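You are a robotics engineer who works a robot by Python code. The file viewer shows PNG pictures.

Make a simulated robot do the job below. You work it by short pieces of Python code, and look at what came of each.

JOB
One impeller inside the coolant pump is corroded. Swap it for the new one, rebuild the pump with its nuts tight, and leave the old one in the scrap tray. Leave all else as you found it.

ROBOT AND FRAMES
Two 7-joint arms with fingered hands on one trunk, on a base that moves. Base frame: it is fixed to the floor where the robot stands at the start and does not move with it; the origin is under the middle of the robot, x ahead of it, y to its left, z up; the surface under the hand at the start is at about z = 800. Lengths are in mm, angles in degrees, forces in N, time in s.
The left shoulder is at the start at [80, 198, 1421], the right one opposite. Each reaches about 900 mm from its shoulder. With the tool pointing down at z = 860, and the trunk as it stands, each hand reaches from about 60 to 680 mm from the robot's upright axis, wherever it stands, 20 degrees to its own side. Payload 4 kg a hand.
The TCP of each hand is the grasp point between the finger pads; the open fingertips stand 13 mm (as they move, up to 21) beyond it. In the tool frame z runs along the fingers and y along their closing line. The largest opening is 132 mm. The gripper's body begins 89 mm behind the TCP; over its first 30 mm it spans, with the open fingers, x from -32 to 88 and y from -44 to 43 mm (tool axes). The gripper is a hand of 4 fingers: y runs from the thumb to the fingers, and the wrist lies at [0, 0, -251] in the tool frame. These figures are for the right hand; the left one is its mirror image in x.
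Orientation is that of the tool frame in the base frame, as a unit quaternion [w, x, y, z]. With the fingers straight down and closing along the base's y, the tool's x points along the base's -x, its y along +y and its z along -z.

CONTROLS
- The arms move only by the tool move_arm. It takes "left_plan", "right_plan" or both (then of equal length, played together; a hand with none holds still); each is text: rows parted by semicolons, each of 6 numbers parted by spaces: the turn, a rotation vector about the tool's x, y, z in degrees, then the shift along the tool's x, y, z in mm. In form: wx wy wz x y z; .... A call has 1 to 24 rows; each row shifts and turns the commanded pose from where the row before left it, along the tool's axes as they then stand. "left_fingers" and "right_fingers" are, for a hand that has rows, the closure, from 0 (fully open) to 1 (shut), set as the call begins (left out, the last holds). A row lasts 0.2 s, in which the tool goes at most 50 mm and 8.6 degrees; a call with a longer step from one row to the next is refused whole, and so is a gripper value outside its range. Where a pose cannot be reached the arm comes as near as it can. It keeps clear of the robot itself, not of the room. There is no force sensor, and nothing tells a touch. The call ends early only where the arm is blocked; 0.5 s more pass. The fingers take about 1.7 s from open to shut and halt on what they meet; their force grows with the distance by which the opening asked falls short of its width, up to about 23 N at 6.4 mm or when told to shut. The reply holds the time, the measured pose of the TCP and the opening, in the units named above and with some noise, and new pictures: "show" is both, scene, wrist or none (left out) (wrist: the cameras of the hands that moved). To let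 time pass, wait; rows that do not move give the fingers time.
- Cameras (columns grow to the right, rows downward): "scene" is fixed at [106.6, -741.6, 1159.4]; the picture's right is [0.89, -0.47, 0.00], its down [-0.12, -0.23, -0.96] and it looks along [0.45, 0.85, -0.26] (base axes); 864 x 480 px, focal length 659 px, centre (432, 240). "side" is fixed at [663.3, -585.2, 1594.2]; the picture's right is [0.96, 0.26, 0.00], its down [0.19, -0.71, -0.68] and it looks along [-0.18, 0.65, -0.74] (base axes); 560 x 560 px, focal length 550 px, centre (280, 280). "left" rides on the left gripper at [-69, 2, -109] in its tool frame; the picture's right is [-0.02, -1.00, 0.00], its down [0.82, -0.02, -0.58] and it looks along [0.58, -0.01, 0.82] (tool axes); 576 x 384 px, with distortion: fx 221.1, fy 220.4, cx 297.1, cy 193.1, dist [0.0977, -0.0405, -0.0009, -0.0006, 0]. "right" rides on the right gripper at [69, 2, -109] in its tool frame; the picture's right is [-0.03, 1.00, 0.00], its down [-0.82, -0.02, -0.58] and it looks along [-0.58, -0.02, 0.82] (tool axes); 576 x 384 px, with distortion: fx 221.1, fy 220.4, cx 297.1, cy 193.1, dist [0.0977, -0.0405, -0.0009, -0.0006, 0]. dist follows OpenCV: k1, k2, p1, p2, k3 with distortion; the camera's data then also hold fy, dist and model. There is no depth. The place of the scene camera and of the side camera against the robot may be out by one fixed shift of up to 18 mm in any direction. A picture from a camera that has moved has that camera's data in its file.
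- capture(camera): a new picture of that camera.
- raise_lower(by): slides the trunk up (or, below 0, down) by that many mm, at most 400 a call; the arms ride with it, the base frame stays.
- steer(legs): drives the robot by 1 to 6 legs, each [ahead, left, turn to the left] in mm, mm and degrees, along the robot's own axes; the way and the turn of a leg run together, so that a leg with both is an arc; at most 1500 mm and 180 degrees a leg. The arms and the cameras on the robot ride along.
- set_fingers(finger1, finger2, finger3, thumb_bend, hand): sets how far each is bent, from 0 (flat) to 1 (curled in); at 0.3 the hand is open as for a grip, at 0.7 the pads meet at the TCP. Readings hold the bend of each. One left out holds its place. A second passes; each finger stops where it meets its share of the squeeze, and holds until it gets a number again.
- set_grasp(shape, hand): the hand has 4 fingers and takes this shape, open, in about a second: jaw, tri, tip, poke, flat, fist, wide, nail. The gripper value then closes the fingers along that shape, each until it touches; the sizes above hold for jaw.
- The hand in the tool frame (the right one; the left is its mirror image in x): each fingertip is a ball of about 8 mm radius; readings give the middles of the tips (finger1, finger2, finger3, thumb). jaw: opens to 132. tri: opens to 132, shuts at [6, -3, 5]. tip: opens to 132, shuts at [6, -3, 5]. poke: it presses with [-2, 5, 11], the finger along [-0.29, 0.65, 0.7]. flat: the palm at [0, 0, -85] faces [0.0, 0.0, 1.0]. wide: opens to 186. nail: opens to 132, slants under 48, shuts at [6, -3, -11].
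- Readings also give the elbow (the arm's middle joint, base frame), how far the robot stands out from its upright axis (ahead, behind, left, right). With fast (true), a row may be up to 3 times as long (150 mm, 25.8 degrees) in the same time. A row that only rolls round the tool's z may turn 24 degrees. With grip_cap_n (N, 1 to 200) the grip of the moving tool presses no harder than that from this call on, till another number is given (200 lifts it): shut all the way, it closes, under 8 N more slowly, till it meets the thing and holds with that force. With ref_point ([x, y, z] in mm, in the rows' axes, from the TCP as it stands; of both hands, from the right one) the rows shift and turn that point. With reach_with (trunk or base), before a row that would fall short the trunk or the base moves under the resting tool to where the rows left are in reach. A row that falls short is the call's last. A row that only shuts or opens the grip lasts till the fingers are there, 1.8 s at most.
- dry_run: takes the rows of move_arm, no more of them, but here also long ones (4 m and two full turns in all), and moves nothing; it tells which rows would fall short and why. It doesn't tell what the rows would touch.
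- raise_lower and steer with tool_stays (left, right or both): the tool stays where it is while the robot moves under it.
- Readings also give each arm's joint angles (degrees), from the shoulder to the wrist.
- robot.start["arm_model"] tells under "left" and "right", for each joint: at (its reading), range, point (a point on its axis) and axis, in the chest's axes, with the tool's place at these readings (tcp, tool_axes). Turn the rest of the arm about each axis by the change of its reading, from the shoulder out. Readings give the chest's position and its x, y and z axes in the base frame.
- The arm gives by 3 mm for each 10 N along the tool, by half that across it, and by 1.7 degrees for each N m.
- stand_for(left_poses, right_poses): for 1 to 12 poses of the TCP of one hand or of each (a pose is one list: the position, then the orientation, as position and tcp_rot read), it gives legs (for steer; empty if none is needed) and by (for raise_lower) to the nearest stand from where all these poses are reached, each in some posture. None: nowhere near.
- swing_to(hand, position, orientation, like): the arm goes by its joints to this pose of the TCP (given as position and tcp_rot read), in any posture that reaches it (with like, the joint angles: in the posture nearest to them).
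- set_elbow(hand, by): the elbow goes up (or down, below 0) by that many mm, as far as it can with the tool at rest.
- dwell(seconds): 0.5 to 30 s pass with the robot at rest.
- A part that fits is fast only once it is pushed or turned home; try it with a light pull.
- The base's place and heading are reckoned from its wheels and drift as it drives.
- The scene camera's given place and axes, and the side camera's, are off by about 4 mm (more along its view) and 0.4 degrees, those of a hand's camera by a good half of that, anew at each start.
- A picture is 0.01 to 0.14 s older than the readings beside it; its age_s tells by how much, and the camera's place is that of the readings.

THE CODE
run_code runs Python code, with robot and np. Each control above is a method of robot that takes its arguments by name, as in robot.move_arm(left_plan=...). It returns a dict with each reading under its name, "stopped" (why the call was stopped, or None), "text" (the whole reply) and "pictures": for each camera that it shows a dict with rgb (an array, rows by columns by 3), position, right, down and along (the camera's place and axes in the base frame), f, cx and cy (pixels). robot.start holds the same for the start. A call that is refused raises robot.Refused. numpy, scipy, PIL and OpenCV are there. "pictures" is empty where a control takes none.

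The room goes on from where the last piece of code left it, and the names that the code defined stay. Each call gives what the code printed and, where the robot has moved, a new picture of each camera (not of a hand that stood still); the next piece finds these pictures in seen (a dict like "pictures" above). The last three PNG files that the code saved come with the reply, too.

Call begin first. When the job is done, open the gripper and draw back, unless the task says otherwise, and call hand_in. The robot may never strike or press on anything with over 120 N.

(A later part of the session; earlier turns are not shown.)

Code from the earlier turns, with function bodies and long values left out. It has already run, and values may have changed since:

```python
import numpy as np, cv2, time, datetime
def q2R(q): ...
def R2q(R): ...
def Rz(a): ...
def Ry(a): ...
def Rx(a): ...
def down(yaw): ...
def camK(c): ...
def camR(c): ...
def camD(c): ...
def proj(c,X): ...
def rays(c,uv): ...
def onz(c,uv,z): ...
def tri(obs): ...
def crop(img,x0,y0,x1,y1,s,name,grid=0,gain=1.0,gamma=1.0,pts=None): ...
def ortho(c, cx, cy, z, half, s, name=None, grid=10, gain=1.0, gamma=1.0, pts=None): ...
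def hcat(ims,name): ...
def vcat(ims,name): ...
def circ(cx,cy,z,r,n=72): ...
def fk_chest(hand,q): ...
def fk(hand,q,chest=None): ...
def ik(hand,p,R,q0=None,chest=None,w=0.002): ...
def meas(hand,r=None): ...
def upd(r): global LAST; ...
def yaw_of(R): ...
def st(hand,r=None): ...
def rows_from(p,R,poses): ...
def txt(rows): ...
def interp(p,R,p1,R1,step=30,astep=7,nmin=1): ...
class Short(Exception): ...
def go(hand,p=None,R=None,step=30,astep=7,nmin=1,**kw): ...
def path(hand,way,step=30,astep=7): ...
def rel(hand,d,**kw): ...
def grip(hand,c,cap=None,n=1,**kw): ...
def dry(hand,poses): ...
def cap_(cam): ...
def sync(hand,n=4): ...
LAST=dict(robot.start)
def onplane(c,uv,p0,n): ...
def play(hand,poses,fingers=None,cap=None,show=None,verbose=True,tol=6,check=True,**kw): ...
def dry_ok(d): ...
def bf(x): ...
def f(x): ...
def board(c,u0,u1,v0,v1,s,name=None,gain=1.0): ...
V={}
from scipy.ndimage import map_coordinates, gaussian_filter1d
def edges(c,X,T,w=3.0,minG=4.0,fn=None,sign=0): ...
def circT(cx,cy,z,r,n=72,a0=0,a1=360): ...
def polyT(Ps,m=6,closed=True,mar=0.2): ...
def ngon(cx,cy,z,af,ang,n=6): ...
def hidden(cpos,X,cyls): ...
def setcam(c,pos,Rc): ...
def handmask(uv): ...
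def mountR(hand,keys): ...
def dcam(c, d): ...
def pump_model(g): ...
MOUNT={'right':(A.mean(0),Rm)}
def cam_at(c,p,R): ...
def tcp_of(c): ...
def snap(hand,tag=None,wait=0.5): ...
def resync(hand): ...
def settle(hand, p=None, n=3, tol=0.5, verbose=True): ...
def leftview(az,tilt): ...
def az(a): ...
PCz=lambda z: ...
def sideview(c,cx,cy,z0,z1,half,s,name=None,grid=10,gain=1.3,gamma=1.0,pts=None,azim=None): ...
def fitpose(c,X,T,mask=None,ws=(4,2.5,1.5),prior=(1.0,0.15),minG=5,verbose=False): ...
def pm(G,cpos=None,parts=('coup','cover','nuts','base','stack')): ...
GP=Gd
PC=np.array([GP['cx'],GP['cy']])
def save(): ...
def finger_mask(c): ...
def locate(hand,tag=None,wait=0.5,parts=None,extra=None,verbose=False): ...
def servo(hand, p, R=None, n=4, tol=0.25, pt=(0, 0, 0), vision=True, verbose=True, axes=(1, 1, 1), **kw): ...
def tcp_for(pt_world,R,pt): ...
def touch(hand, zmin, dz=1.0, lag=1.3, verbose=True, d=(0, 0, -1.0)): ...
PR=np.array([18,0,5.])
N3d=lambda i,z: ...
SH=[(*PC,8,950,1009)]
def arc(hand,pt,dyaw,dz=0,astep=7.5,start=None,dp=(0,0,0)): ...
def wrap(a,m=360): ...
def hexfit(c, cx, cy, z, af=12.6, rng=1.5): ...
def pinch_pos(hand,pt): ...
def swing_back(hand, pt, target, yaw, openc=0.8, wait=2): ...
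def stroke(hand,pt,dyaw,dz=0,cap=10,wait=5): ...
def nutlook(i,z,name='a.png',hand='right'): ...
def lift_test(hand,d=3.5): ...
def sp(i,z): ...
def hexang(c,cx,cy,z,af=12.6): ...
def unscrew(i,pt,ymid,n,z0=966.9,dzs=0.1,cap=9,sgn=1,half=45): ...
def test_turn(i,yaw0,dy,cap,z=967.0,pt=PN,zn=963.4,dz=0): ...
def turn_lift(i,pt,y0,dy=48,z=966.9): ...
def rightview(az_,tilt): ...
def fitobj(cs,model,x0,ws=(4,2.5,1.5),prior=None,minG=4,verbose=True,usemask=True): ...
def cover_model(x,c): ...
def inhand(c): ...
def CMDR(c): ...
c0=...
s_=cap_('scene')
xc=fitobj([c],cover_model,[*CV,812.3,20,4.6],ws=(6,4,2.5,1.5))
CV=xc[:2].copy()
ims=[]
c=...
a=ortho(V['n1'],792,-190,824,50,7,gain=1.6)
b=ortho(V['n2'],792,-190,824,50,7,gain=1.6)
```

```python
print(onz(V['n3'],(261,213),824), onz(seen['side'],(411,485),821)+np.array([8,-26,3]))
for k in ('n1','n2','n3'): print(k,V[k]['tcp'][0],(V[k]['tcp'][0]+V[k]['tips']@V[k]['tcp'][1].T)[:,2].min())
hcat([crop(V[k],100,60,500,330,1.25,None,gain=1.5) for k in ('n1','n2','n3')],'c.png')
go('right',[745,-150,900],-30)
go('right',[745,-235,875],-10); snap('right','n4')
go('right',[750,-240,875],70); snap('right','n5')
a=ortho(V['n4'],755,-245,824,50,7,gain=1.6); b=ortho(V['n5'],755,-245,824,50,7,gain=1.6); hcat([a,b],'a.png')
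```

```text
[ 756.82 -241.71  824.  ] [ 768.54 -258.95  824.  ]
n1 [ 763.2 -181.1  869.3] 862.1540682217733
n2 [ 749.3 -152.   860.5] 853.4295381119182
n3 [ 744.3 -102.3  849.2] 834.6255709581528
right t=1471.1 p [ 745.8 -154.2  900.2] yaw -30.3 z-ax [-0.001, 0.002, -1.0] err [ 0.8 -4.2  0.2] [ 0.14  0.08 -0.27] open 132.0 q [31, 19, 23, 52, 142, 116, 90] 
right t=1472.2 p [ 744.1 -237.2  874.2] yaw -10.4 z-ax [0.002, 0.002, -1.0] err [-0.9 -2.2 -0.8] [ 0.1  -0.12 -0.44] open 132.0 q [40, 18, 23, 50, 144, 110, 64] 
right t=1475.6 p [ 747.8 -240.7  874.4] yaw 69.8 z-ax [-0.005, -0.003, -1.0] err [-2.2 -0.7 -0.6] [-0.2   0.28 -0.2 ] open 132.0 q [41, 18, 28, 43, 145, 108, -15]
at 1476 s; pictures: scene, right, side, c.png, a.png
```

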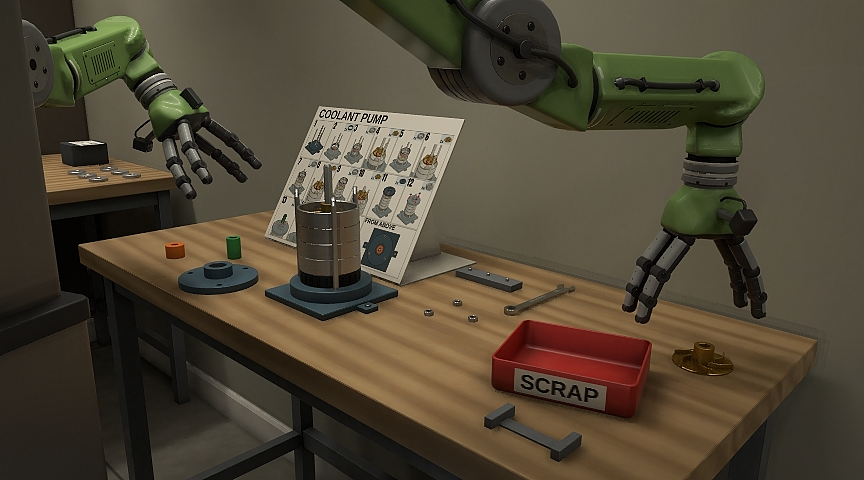

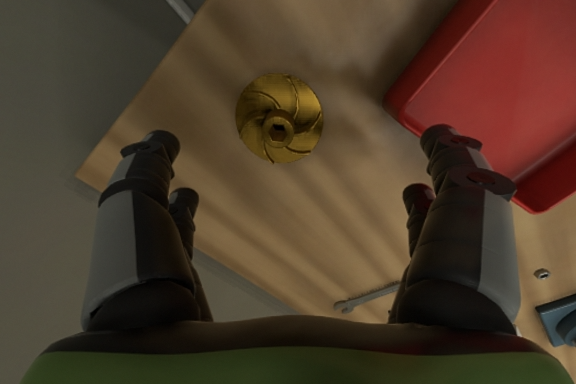

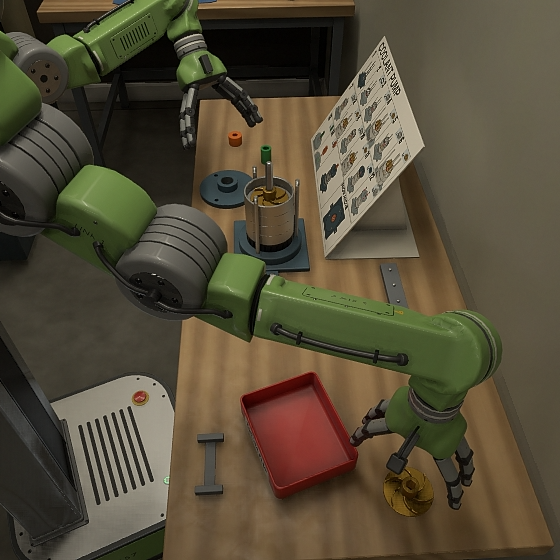

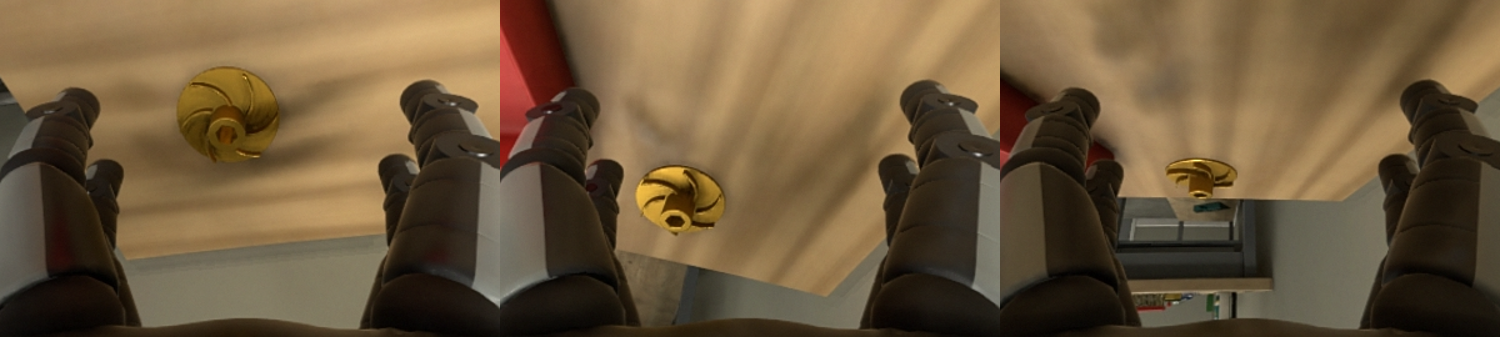

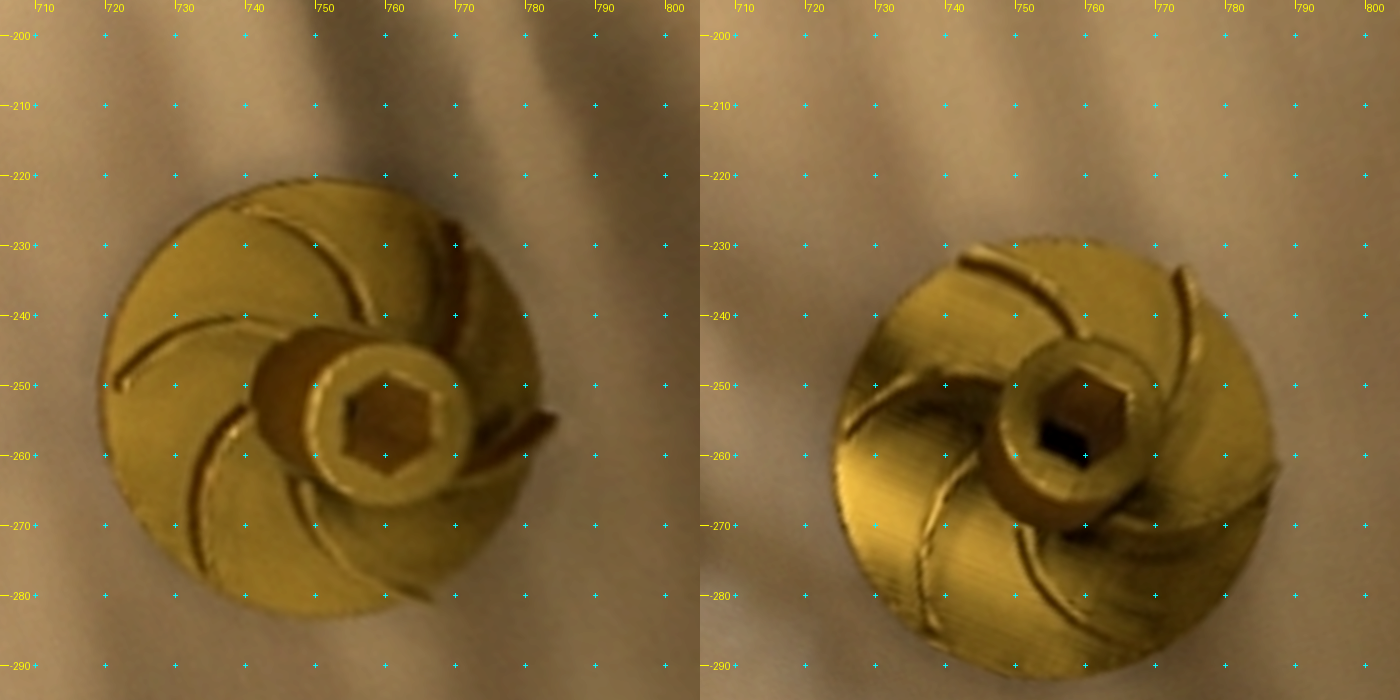

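```python
def imp_full(x,c):
    cx,cy,zt,a,rh,af,zd,rd=x
    L=[circT(cx,cy,zt,rh,40),polyT(ngon(cx,cy,zt,af,a),4,mar=.2),circT(cx,cy,zd,rd,80)]
    X=np.vstack([l[0] for l in L]); T=np.vstack([l[1] for l in L])
    vis=~hidden(np.array(c['position']),X+[0,0,.1],[(cx,cy,rh+1,zd,zt-.1)]); vis[:64]=True; return X,T,vis
xi=fitobj([V['n4'],V['n5']],imp_full,[760,-255,824,30,11.8,12.8,803,35.5],ws=(3,2,1.5))
xi1=fitobj([V['n1']],imp_full,[783.5,-192.5,*xi[2:]],ws=(3,2,1.5),prior=[20,20,.01,20,.01,.01,.01,.01])
a=sideview(V['n3'],xi[0],xi[1],780,850,45,8,None,gain=1.8,grid=5,pts=imp_full(xi,V['n3'])[0]); b=sideview(V['n2'],xi[0],xi[1],770,850,45,8,None,gain=1.8,grid=5,pts=imp_full(xi,V['n2'])[0]); hcat([a,b],'a.png')
print(tri([(V['n4'],proj(V['n4'],[784,-254.5,824])[0]),(V['n5'],proj(V['n5'],[788,-261,824])[0])]))
print(tri([(V['n4'],proj(V['n4'],[769.5,-227,824])[0]),(V['n5'],proj(V['n5'],[773.7,-233.2,824])[0])]))
xt=fitobj([V['top108'],V['top168'],V['top48']],lambda x,c:(lambda L:(np.vstack([l[0] for l in L]),np.vstack([l[1] for l in L]),~hidden(np.array(c['position']),np.vstack([l[0] for l in L])+[0,0,.1],[(*PC,8,925,1009)])))([circT(x[0],x[1],x[2],x[3],40),circT(x[4],x[5],x[6],x[7],80),circT(x[8],x[9],x[10],x[11],80)]),[*PC,950.3,11.8,*PC,929,35.5,*PC,945.3,46.6],ws=(2,1.5))
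```

```text
fit [ 759.34 -255.3   825.83   33.29   11.75   12.67  805.28   35.22] n [138, 134] cost/pt 0.79
fit [ 782.53 -192.68  825.84   27.22   11.75   12.67  805.28   35.23] n [118] cost/pt 0.75
(array([ 793.73, -257.22,  809.45]), [array([0.06, 0.07]), array([ 0.06, -0.09])])
(array([ 777.91, -227.15,  809.74]), [array([0.16, 0.22]), array([ 0.15, -0.23])])
fit [434.47 181.14 949.59  11.8  435.01 181.04 928.21  36.07 434.24 181.45 945.03  46.64] n [171, 162, 167] cost/pt 0.71
at 1476 s; pictures: a.png
```

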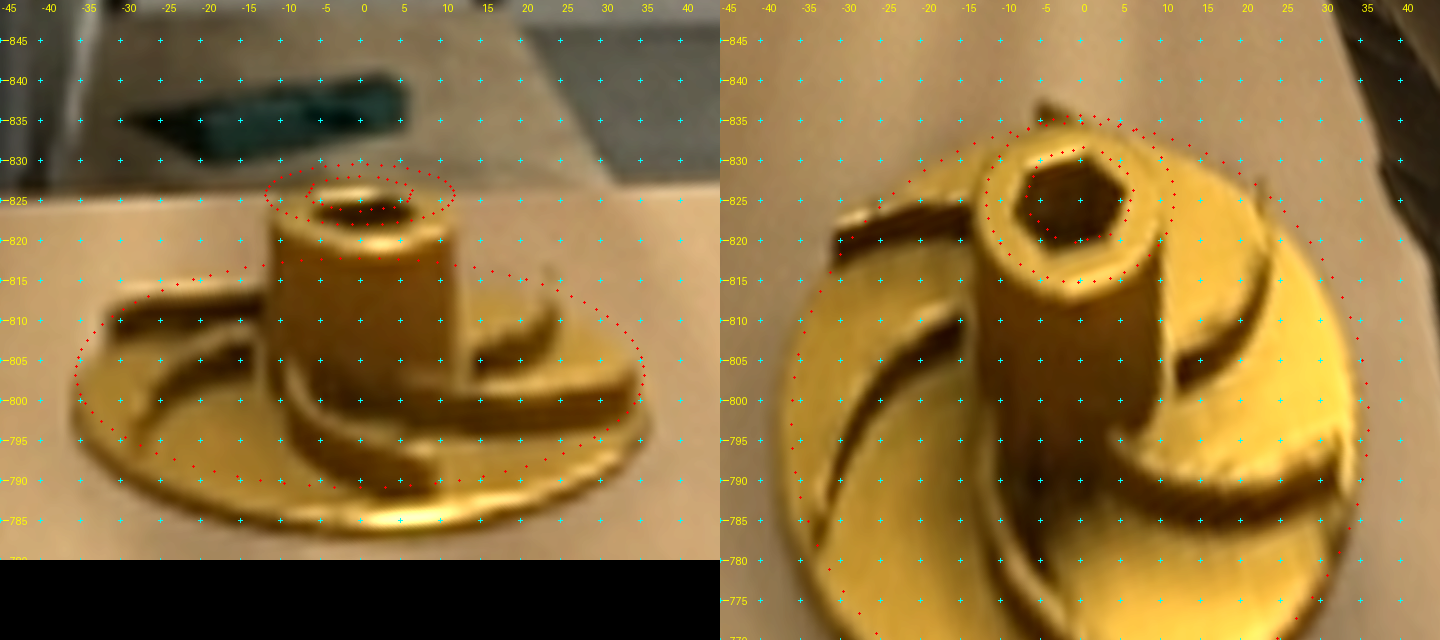

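```python
import inspect
for cam in ['scene','side','left','right']:
    r=robot.capture(camera=cam)
    from PIL import Image
    Image.fromarray(r['pictures'][cam]['rgb']).save(f'/tmp/now_{cam}.png')
print(r['text'][:2500])
```

```text
taken
at 1476 s; pictures: now_side.png, now_left.png, now_right.png
```

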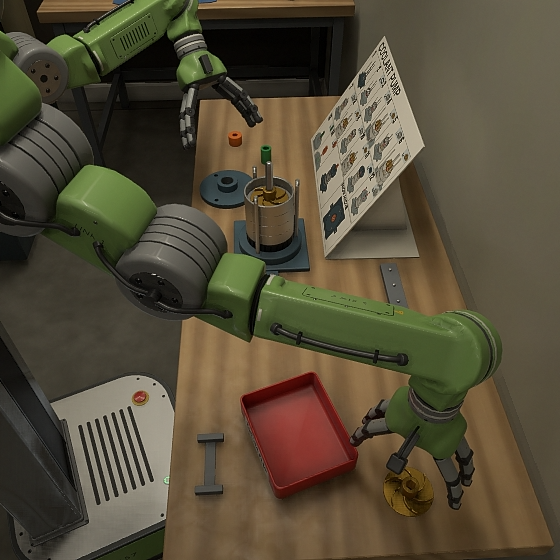

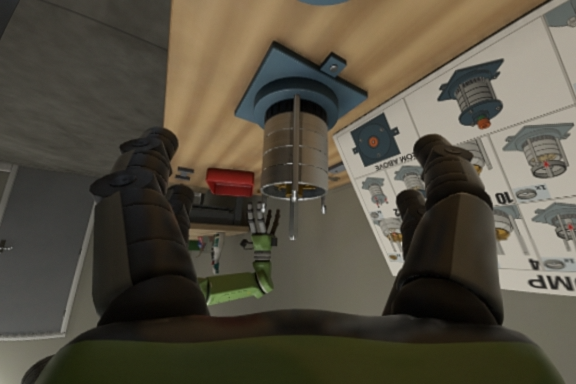

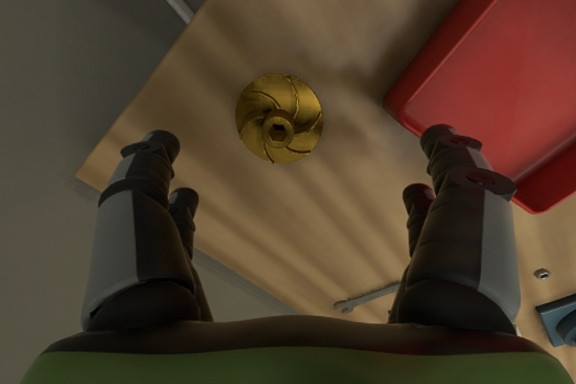

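```python
import types
rel('right',[-30,20,60])
def sf(hand,**kw):
    r=robot.set_fingers(hand=hand,**kw); upd(r); return r
for b in [0.0,0.1,0.2,0.3,0.4,0.5,0.55,0.6,0.65,0.7]:
    r=sf('right',finger1=b,thumb_bend=b)
    print(b,r['right_bend'],r['right_fingertips'],r['right_opening'],r['right_shape'],r['time'])
    if b in(0.0,0.6):
        c=cap_('scene'); Image.fromarray(c['rgb']).save(f'/tmp/sf{b}.png')
```

```text
right t=1477.0 p [ 717.4 -221.4  936.2] yaw 69.5 z-ax [0.001, -0.004, -1.0] err [-2.6 -1.4  1.2] [-0.25 -0.04 -0.46] open 132.0 q [38, 5, 43, 53, 136, 125, -22] 
0.0 [0.11, 0.3, 0.3, 0.11] [[17.7, 93.8, -4.6], [-17.9, 74.5, 6.1], [-18.4, -74.3, 7.1], [19.4, -101.6, -11.0]] 180.2 fingers 1478.3
0.1 [0.09, 0.3, 0.3, 0.11] [[18.1, 95.5, -6.1], [-17.9, 74.5, 6.1], [-18.4, -74.3, 7.1], [19.1, -94.4, -6.0]] 174.4 fingers 1479.5
0.2 [0.18, 0.3, 0.3, 0.19] [[17.7, 86.3, -1.0], [-17.9, 74.5, 6.1], [-18.4, -74.3, 7.1], [18.8, -84.8, 1.0]] 155.1 fingers 1480.5
0.3 [0.29, 0.3, 0.3, 0.29] [[18.1, 74.8, 4.8], [-17.9, 74.5, 6.1], [-18.4, -74.3, 7.1], [19.4, -73.7, 5.0]] 134.1 fingers 1481.4
0.4 [0.31, 0.3, 0.3, 0.28] [[18.0, 72.1, 5.5], [-17.9, 74.5, 6.1], [-18.4, -74.3, 7.1], [20.0, -77.7, 3.3]] 135.4 fingers 1482.5
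0.5 [0.38, 0.3, 0.3, 0.31] [[17.6, 60.6, 8.7], [-17.9, 74.5, 6.1], [-18.4, -74.3, 7.1], [18.3, -68.6, 6.7]] 113.4 fingers 1483.8
0.55 [0.46, 0.3, 0.3, 0.35] [[18.0, 46.3, 10.0], [-17.9, 74.5, 6.1], [-18.4, -74.3, 7.1], [19.6, -52.6, 10.0]] 84.7 fingers 1485.1
0.6 [0.54, 0.3, 0.3, 0.42] [[18.1, 31.7, 8.9], [-17.9, 74.5, 6.1], [-18.4, -74.3, 7.1], [18.9, -35.5, 10.2]] 51.9 fingers 1486.4
0.65 [0.65, 0.3, 0.3, 0.65] [[17.8, 16.7, 5.0], [-17.9, 74.5, 6.1], [-18.4, -74.3, 7.1], [19.1, -17.0, 6.0]] 18.9 fingers 1487.4
0.7 [0.69, 0.3, 0.3, 0.7] [[18.1, 8.9, 5.6], [-17.9, 74.5, 6.1], [-18.4, -74.3, 7.1], [19.2, -8.0, 5.5]] 1.5 fingers 1488.4
at 1488 s; pictures: scene, right, side, sf0.0.png, sf0.6.png
```

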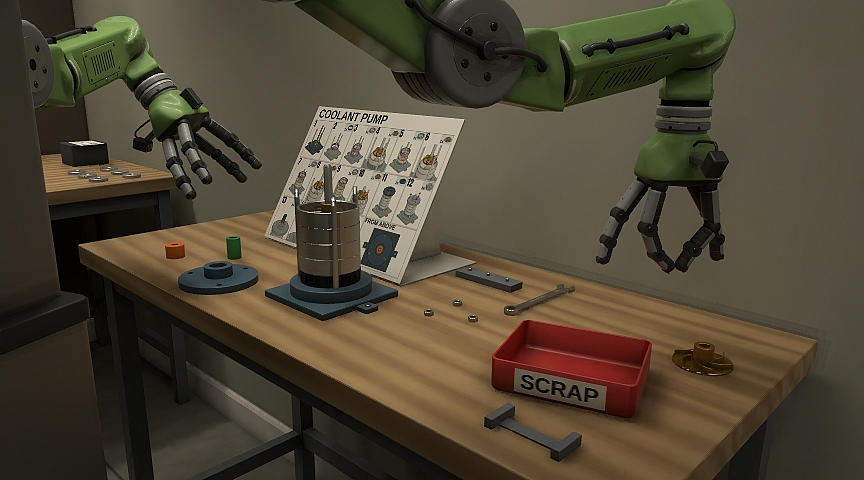

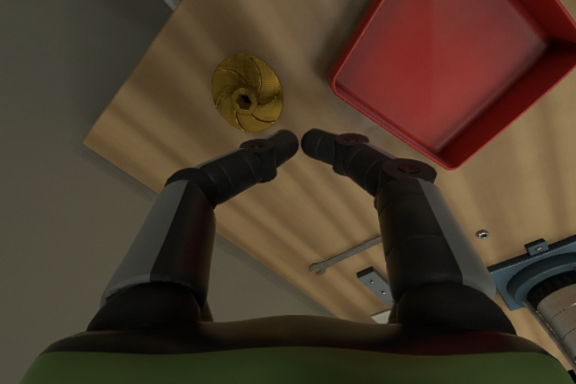

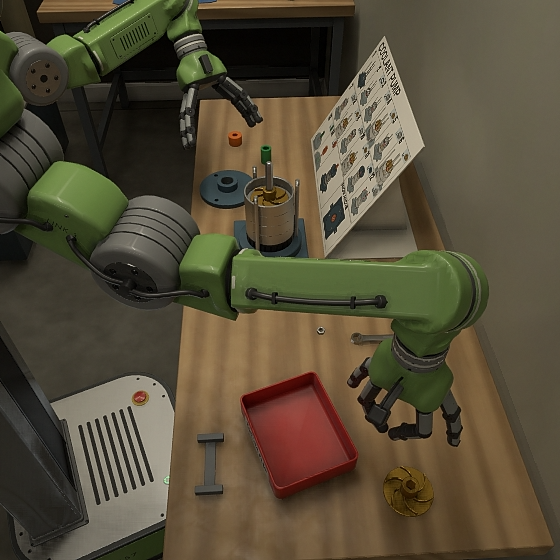

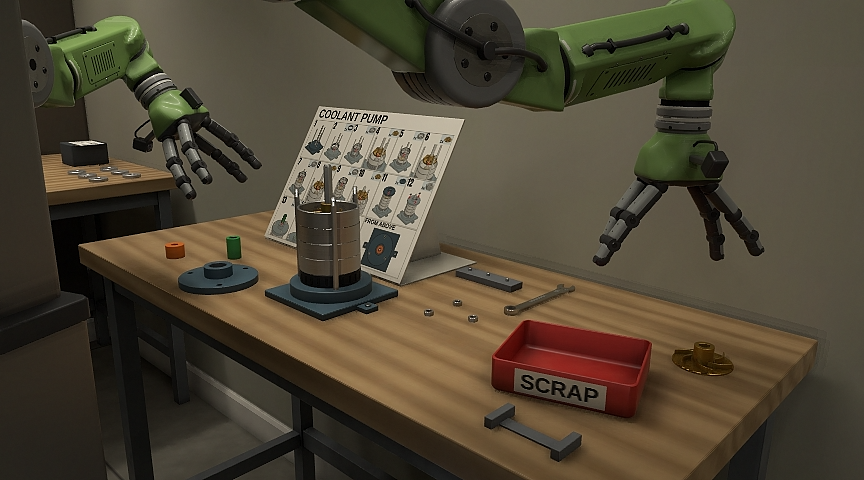

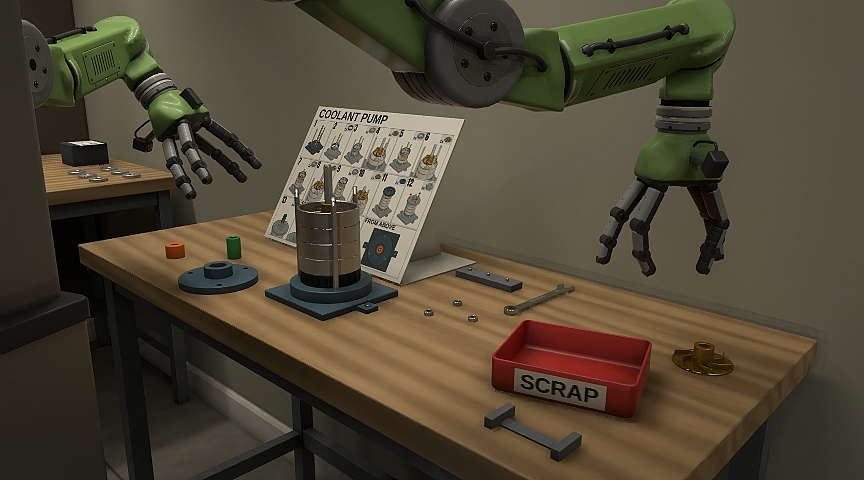

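```python
def dw(s): 
    r=robot.dwell(seconds=s); upd(r); return r
for b in [0.6,0.55,0.5,0.45,0.4,0.35,0.45,0.55,0.6,0.63]:
    r=sf('right',finger1=b,thumb_bend=b); a=r['right_fingertips']
    r=dw(1.5)
    print(b,r['right_bend'],a[0],a[3],'->',r['right_fingertips'][0],r['right_fingertips'][3],r['right_opening'])
rel('right',[0,0,5])
print(LAST['right_bend'],LAST['right_fingertips'],LAST['right_shape'])
r=sf('right',finger2=0.0,finger3=0.0); r=dw(2)
print(LAST['right_bend'],LAST['right_fingertips'],LAST['right_shape'])
print(r['text'])
```

```text
0.6 [0.6, 0.3, 0.3, 0.6] [18.3, 16.0, 4.2] [18.8, -23.9, 6.0] -> [18.1, 25.3, 5.7] [18.9, -25.2, 4.7] 33.9
0.55 [0.55, 0.3, 0.3, 0.55] [18.5, 33.1, 6.0] [19.1, -33.0, 5.3] -> [18.5, 33.1, 6.0] [18.2, -31.7, 5.0] 49.3
0.5 [0.5, 0.3, 0.3, 0.49] [18.0, 40.3, 5.1] [18.9, -38.0, 4.4] -> [18.0, 40.3, 5.1] [18.9, -38.0, 4.4] 63.3
0.45 [0.45, 0.3, 0.3, 0.44] [17.8, 47.9, 6.7] [18.7, -47.2, 5.1] -> [17.8, 47.9, 6.7] [19.1, -44.9, 4.2] 78.9
0.4 [0.4, 0.3, 0.3, 0.38] [18.2, 57.7, 6.1] [18.3, -56.2, 4.9] -> [18.2, 57.7, 6.1] [18.7, -55.7, 4.7] 97.7
0.35 [0.35, 0.3, 0.3, 0.34] [17.3, 65.4, 5.4] [19.8, -65.6, 4.5] -> [17.6, 66.3, 4.7] [19.0, -66.2, 5.7] 116.0
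0.45 [0.43, 0.3, 0.3, 0.39] [18.1, 55.0, 6.1] [18.9, -56.8, 6.5] -> [18.3, 52.2, 5.4] [18.7, -49.9, 6.1] 87.2
0.55 [0.55, 0.3, 0.3, 0.55] [17.2, 35.2, 6.2] [19.7, -32.5, 5.0] -> [17.5, 33.1, 5.0] [20.4, -30.4, 4.0] 48.5
0.6 [0.6, 0.3, 0.3, 0.6] [17.9, 25.2, 4.7] [19.4, -24.3, 5.1] -> [17.9, 25.2, 4.7] [19.4, -24.0, 5.8] 34.2
0.63 [0.63, 0.3, 0.3, 0.63] [17.8, 20.4, 6.0] [19.4, -20.2, 5.3] -> [17.8, 20.4, 6.0] [19.4, -20.2, 5.3] 24.2
right t=1515.5 p [ 719.3 -220.9  940.9] yaw 69.6 z-ax [-0.005, -0.003, -1.0] err [-0.7 -0.9  0.9] [-0.2   0.28 -0.36] open 24.2 q [38, 5, 44, 53, 135, 126, -23] 
[0.63, 0.3, 0.3, 0.63] [[17.8, 20.4, 6.0], [-17.9, 74.5, 6.1], [-18.4, -74.3, 7.1], [19.4, -20.2, 5.3]] fingers
[0.63, 0.04, 0.03, 0.63] [[17.8, 20.4, 6.0], [-18.1, 99.1, -9.7], [-18.2, -101.1, -11.2], [19.2, -16.3, 3.0]] fingers
time: 1518.8
left_position: [306.8, 298.2, 984.3]
left_tcp_rot: [0.124, 0.878, -0.335, 0.318]
left_opening: 131.7
left_shape: jaw
left_bend: [0.29, 0.3, 0.3, 0.28]
left_fingertips: [[-17.9, 73.4, 5.3], [17.7, 73.8, 5.5], [18.1, -73.6, 4.4], [-18.8, -73.2, 6.5]]
left_joint angles: [20.8, -19.0, 56.5, 63.8, 91.8, -135.8, -131.0]
left_elbow: [33.1, 134.7, 1151.9]
right_position: [719.4, -220.8, 941.0]
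right_tcp_rot: [-0.003, -0.571, 0.821, 0.0]
right_opening: 21.1
right_shape: fingers
right_bend: [0.63, 0.04, 0.03, 0.63]
right_fingertips: [[17.8, 20.4, 6.0], [-18.1, 99.1, -9.7], [-18.2, -101.1, -11.2], [19.2, -16.3, 3.0]]
right_joint angles: [38.4, 4.7, 43.7, 52.6, 135.2, 126.2, -22.9]
right_elbow: [410.1, -229.4, 1170.4]
trunk travel left (down, up): [-831.0, 9.0]
robot x, y, heading: [60.7, -133.6, 39.4]
stands out: [549.0, 275.0, 392.0, 582.0]
chest position: [62.4, -128.8, 1422.6]
chest axes: [[0.77, 0.6381, -0.0019], [-0.6381, 0.77, 0.0006], [0.0018, 0.0008, 1.0]]
at 1519 s; pictures: scene, right, side
```

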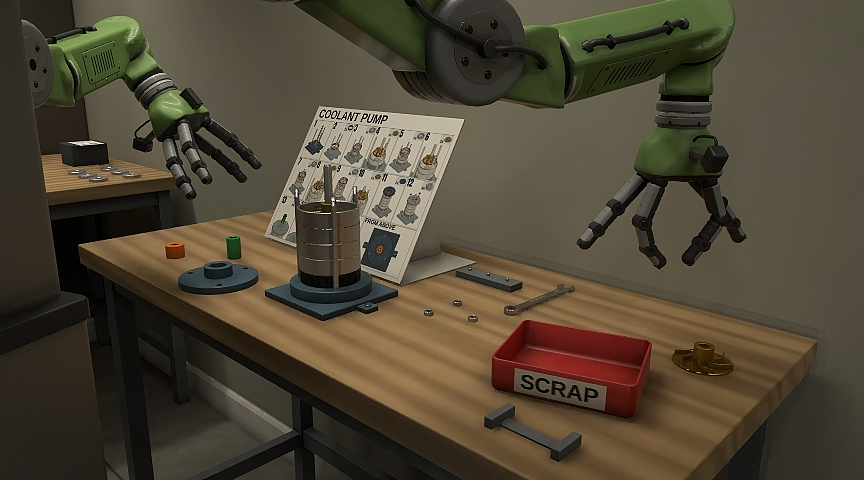

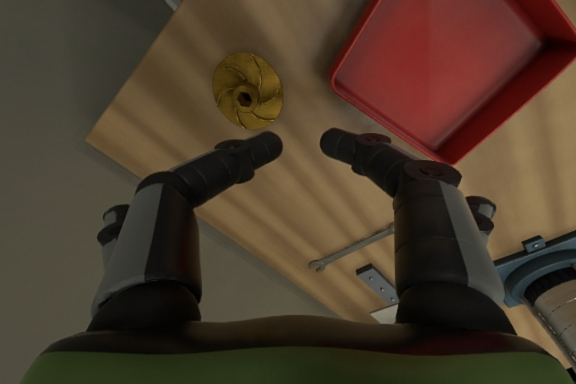

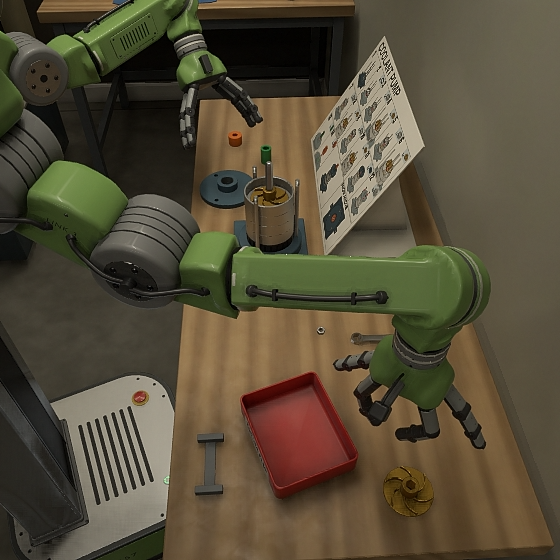

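```python
sf('right',finger1=0.5,thumb_bend=0.5)
print(xi)
go('right',tcp_for([759.3,-255.3,900],-29,PR),-29)
go('right',tcp_for([759.3,-255.3,850],-29,PR),-29)
c=snap('right','n6')
x=fitobj([c],imp_full,list(xi),ws=(8,5,3,2,1.5))
print(x)
ortho(c,759.3,-255.3,824,50,6,'/tmp/a.png',gain=1.6)
Image.fromarray(c['rgb']).resize((1152,768)).save('/tmp/b.png')
```

```text
[ 759.34 -255.3   825.83   33.29   11.75   12.67  805.28   35.22]
right t=1523.6 p [ 774.7 -265.5  905.4] yaw -29.5 z-ax [-0.002, -0.001, -1.0] err [-0.34 -1.47  0.4 ] [-0.08  0.14 -0.55] open 59.7 q [43, 27, 18, 48, 142, 114, 78] 
right t=1524.6 p [ 772.9 -267.4  854.8] yaw -29.2 z-ax [-0.004, -0.001, -1.0] err [-2.14 -3.37 -0.2 ] [-0.05  0.25 -0.18] open 59.7 q [44, 32, 9, 42, 149, 101, 84] 
fit [ 758.8  -256.23  824.73   32.86   11.41   13.03  805.94   34.78] n [143] cost/pt 0.57
[ 758.8  -256.23  824.73   32.86   11.41   13.03  805.94   34.78]
at 1525 s; pictures: scene, right, side, a.png, b.png
```

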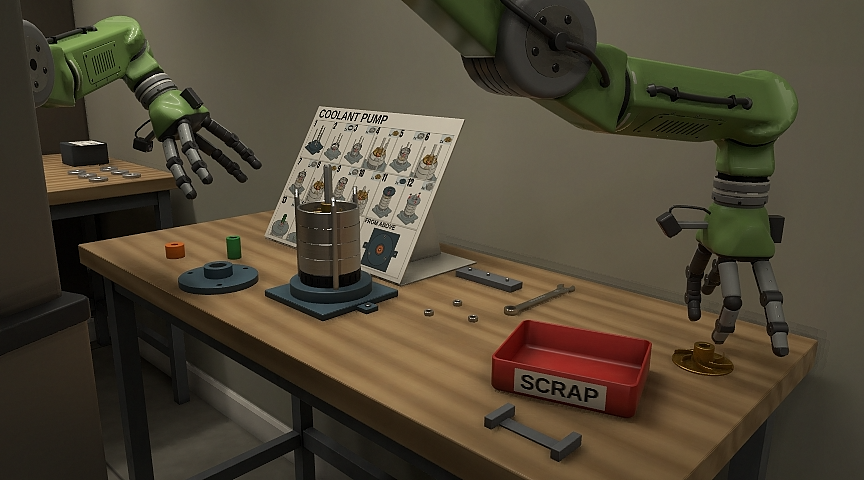

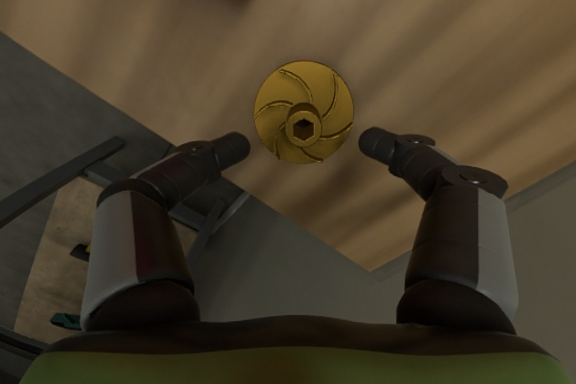

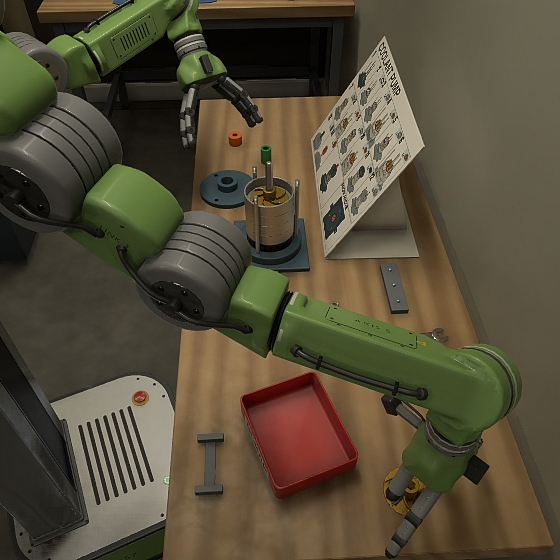

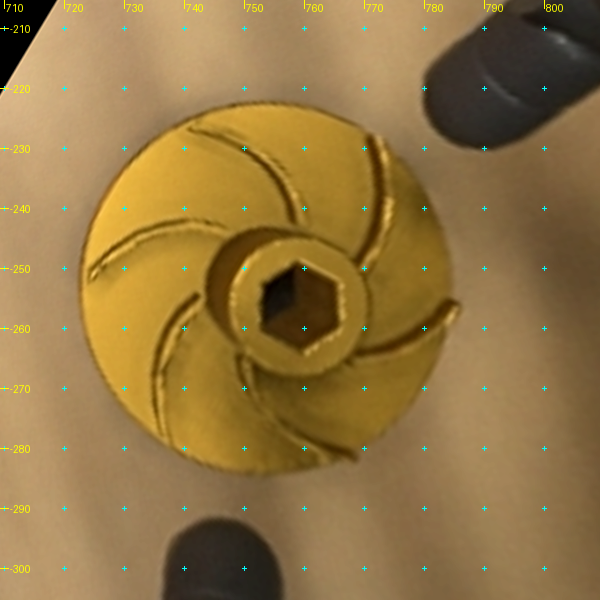

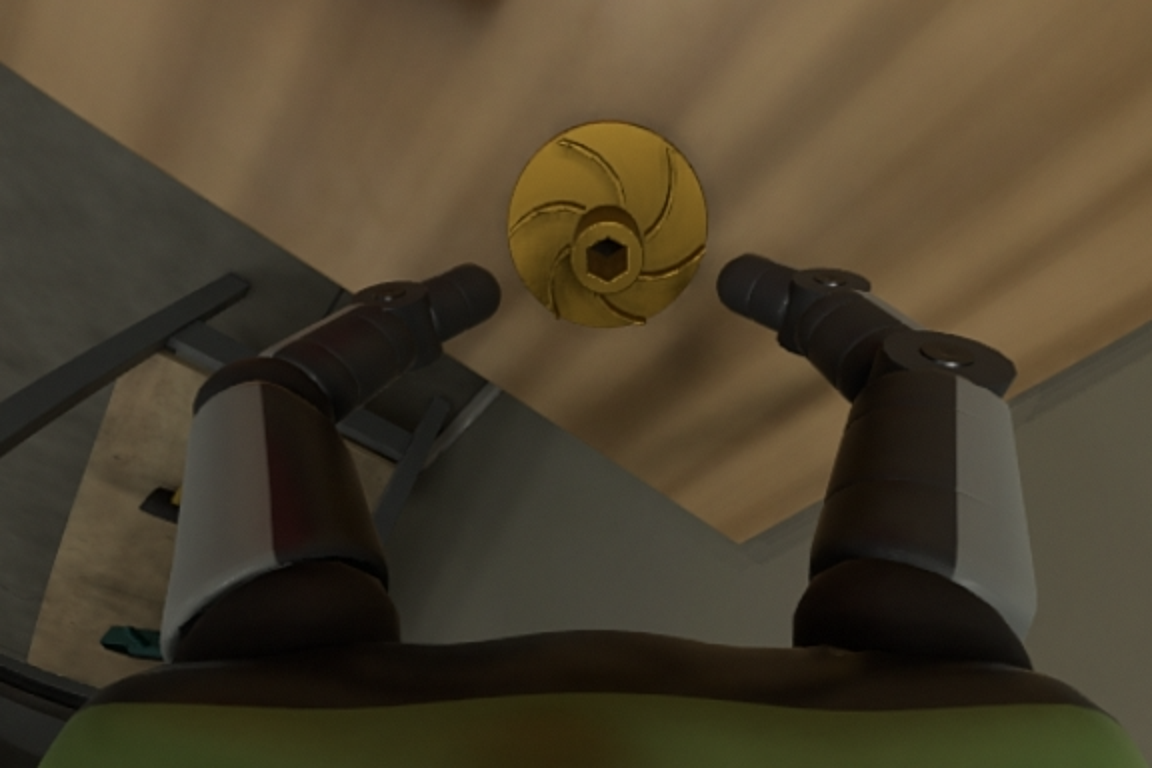

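```python
o=imp_full(x,c)
print(type(o),len(o),[getattr(a,'shape',None) for a in o])
print(c.keys())
ci=inhand(c); print({k:ci[k] for k in ci if k not in('rgb','gray')}.keys())
print(ci['position'],ci['along'],ci['right'],ci['down']); print(c['position'],c['along'])
import dis
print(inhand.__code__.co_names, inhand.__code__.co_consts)
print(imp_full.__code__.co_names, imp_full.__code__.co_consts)
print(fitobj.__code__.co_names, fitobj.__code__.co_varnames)
print(circT(0,0,0,1,n=4))
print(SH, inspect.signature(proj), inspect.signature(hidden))
print(meas('right'))
print(tcp_of(c))
```

```text
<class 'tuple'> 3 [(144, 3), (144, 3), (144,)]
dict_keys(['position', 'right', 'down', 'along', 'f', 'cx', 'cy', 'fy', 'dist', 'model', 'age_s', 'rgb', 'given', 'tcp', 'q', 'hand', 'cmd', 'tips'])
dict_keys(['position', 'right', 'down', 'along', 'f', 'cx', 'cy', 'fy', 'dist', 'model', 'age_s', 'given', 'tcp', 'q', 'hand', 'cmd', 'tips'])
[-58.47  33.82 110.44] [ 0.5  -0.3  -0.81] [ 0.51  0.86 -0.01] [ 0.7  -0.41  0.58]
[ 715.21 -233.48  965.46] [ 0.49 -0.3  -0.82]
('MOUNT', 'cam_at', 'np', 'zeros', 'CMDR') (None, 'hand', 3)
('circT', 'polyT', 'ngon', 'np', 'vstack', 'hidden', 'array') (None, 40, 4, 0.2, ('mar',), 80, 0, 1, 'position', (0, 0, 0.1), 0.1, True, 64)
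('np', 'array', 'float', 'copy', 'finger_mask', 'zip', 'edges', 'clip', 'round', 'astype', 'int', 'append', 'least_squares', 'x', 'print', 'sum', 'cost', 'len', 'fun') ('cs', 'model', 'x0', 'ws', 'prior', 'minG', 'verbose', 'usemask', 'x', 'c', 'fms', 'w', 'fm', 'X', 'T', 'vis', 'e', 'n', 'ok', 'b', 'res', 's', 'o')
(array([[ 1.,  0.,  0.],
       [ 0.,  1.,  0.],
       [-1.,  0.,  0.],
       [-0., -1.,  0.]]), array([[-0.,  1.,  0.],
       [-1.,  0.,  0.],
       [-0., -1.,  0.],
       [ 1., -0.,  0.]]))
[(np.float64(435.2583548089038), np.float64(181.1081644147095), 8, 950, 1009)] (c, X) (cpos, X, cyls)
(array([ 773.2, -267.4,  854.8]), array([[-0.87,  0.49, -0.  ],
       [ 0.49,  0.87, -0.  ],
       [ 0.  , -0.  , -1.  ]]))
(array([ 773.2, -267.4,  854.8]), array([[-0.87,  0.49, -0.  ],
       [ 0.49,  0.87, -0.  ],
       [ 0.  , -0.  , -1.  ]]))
at 1525 s; pictures: none, as the robot has not moved
```

```python
IMP=dict(rh=11.6,af=12.8,hd=19.8,rd=35.2,H=24.0)
def rvec(rx,ry):
    from scipy.spatial.transform import Rotation as Ro
    return Ro.from_rotvec(np.radians([rx,ry,0])).as_matrix()
OCC=[]
def imp6(x,c,hexon=True):
    cx,cy,cz,ang,rx,ry=x[:6]
    X1,T1=circT(0,0,0,IMP['rh'],n=40)
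    X2,T2=polyT(ngon(0,0,0,IMP['af'],ang),m=4,mar=0.2)
    X3,T3=circT(0,0,-IMP['hd'],IMP['rd'],n=80)
    X=np.vstack([X1,X2,X3]);T=np.vstack([T1,T2,T3])
    Rm=rvec(rx,ry); o=np.array([cx,cy,cz])
    cp=Rm.T@(c['position']-o)
    vis=~hidden(cp,X+(0,0,0.1),[(0,0,IMP['rh']+0.5,-IMP['hd'],-0.1)])
    vis[:64]=True
    if not hexon: vis[40:64]=False
    Xw=X@Rm.T+o
    if OCC: vis&=~hidden(c['position'],Xw,OCC)
    return Xw,T@Rm.T,vis
def drawfit(c,model,x,name,s=5,half=70,gain=1.5):
    X,T,vis=model(x,c); uv=proj(c,X[vis])
    m=uv.mean(0); x0=int(m[0]-half);y0=int(m[1]-half)
    im=Image.fromarray(np.clip(c['rgb']*gain,0,255).astype('uint8')).crop((x0,y0,x0+2*half,y0+2*half)).resize((2*half*s,2*half*s),Image.BICUBIC)
    from PIL import ImageDraw
    d=ImageDraw.Draw(im)
    for u,v in uv:
        a=(u-x0+0.5)*s;b=(v-y0+0.5)*s; d.ellipse([a-1,b-1,a+1,b+1],fill=(255,0,0))
    if name: im.save(name)
    return im
x6=fitobj([c],imp6,[758.8,-256.2,824.5,33,0,0],ws=(3,2,1.5))
NI=np.array([759.0,-256.0])
sf('right',finger1=0.57,thumb_bend=0.57)
go('right',tcp_for([*NI,832],-27,PR),-27); settle('right',tcp_for([*NI,832],-27,PR))
c=snap('right','n7'); x6=fitobj([c],imp6,x6,ws=(3,2,1.5))
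NI=x6[:2].copy()
go('right',tcp_for([*NI,819],-27,PR),-27); settle('right',tcp_for([*NI,819],-27,PR))
c=snap('right','n8'); x6=fitobj([c],imp6,x6,ws=(3,2,1.5))
im1=drawfit(c,imp6,x6,None)
print(LAST['right_fingertips'],pinch_pos('right',PR))
sf('right',finger1=0.66,thumb_bend=0.66); dw(1.5)
print(LAST['right_bend'],LAST['right_fingertips'],LAST['right_opening'])
c=snap('right','n9'); x6=fitobj([c],imp6,x6,ws=(3,2,1.5))
im2=drawfit(c,imp6,x6,None)
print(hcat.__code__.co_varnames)
hcat([im1,im2],'/tmp/a.png')
```

```text
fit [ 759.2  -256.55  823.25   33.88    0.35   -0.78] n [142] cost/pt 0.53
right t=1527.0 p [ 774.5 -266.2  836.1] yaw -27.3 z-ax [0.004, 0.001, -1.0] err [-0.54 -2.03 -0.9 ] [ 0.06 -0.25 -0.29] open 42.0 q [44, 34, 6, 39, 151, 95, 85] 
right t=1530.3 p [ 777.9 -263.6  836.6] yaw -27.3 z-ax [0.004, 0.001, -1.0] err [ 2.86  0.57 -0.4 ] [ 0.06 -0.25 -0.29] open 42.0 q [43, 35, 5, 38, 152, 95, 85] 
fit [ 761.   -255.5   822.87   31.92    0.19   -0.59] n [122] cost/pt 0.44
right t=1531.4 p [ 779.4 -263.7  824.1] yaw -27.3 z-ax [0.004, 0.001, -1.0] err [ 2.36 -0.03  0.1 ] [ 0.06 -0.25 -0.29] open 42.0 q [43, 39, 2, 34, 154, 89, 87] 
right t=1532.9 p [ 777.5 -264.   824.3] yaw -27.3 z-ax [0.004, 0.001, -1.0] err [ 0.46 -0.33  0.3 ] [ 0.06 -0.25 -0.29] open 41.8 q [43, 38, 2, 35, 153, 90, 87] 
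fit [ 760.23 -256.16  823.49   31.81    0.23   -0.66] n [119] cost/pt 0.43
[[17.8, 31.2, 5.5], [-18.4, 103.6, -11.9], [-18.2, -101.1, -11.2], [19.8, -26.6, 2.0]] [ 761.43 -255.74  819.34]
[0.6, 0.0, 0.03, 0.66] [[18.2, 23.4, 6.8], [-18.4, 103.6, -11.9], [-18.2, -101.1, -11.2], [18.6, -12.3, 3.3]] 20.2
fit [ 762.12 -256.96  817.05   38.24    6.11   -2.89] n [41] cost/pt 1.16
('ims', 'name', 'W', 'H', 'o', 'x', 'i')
at 1537 s; pictures: scene, right, side, a.png
```

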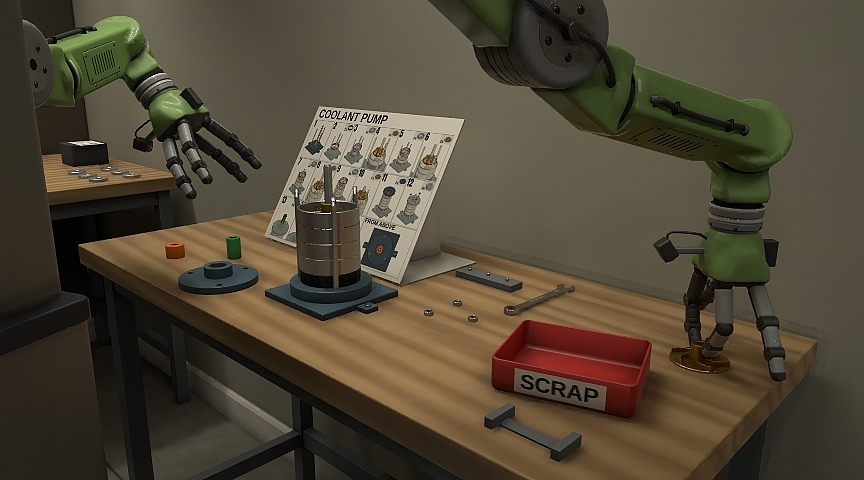

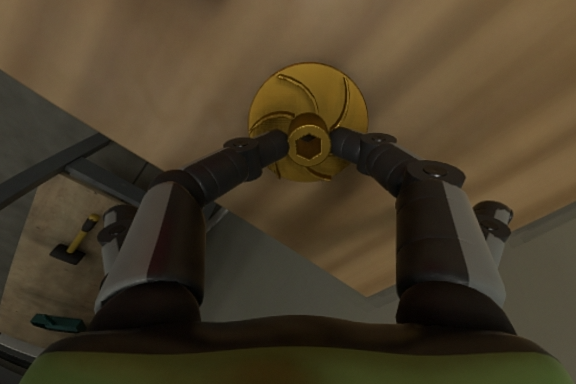

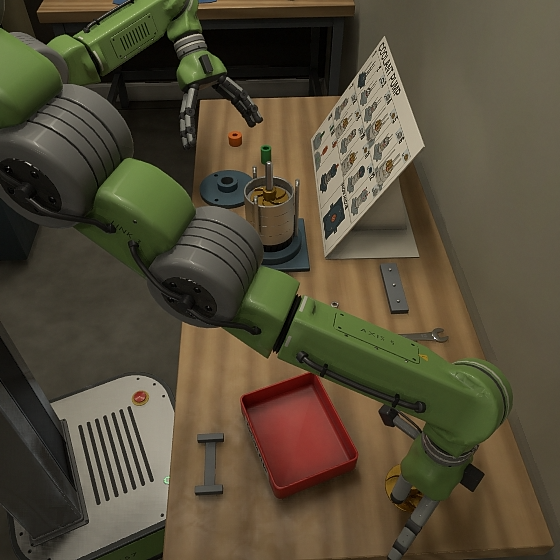

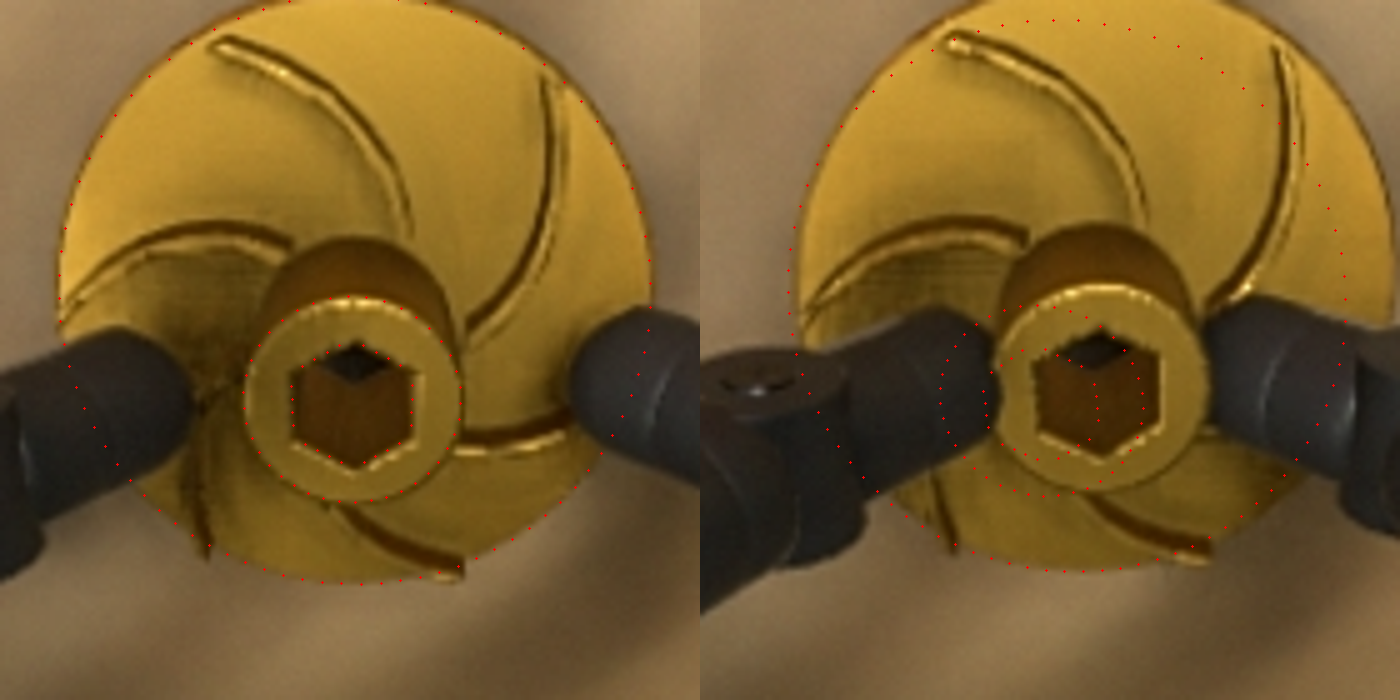

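```python
def fit_multi(cs,model,x0,dxy=(-4,0,4),ws=(5,3,2,1.5),prior=None,dz=(0,)):
    best=None
    for dx in dxy:
        for dy in dxy:
          for z in dz:
            xx=np.array(x0,float); xx[0]+=dx; xx[1]+=dy; xx[2]+=z
            try: xf=fitobj(cs,model,xx,ws=ws,prior=prior,verbose=False)
            except Exception as e: continue
            s=score(cs,model,xf)
            if best is None or s>best[0]: best=(s,xf)
    print('best',round(best[0],1),np.round(best[1],2))
    return best[1]
def score(cs,model,x):
    s=0
    for c in cs:
        X,T,vis=model(x,c); X=X[vis];T=T[vis]
        uv=proj(c,X); t=proj(c,X+0.1*T)-uv; t/=np.linalg.norm(t,axis=1)[:,None]+1e-9
        n=np.c_[-t[:,1],t[:,0]]; g=c['rgb'].astype(float)
        a=uv+0.9*n;b=uv-0.9*n; d=0
        for k in range(3):
            d=d+(map_coordinates(g[...,k],[a[:,1],a[:,0]],order=1)-map_coordinates(g[...,k],[b[:,1],b[:,0]],order=1))**2
        s+=np.minimum(np.sqrt(d),20).sum()
    return s
x6=fit_multi([c],imp6,[762,-251.5,824,32,0,0])
im1=drawfit(c,imp6,x6,None,half=80,s=4)
rel('right',[0,0,15],step=4); dw(1)
print(LAST['right_bend'],LAST['right_fingertips'],LAST['right_opening'])
c=snap('right','n10'); x6=fit_multi([c],imp6,x6+[0,0,15,0,0,0])
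im2=drawfit(c,imp6,x6,None,half=80,s=4)
hcat([im1,im2],'/tmp/a.png')
cs=cap_('scene'); crop(cs['rgb'],640,260,800,400,6,'/tmp/b.png',gain=1.4)
```

```text
best 2534.8 [ 761.14 -249.41  823.5    34.76    0.17   -0.44]
right t=1537.6 p [ 777.6 -264.3  839.7] yaw -27.3 z-ax [0.004, 0.001, -1.0] err [ 0.56 -0.63  0.7 ] [ 0.06 -0.25 -0.29] open 14.3 q [43, 35, 6, 39, 151, 96, 85] 
[0.64, 0.0, 0.03, 0.66] [[17.6, 17.6, 6.0], [-18.4, 103.6, -11.9], [-18.2, -101.1, -11.2], [17.3, -10.6, 3.7]] 14.2
best 2304.2 [ 763.08 -251.78  823.26   33.67    0.1    -0.56]
at 1539 s; pictures: scene, right, side, a.png, b.png
```

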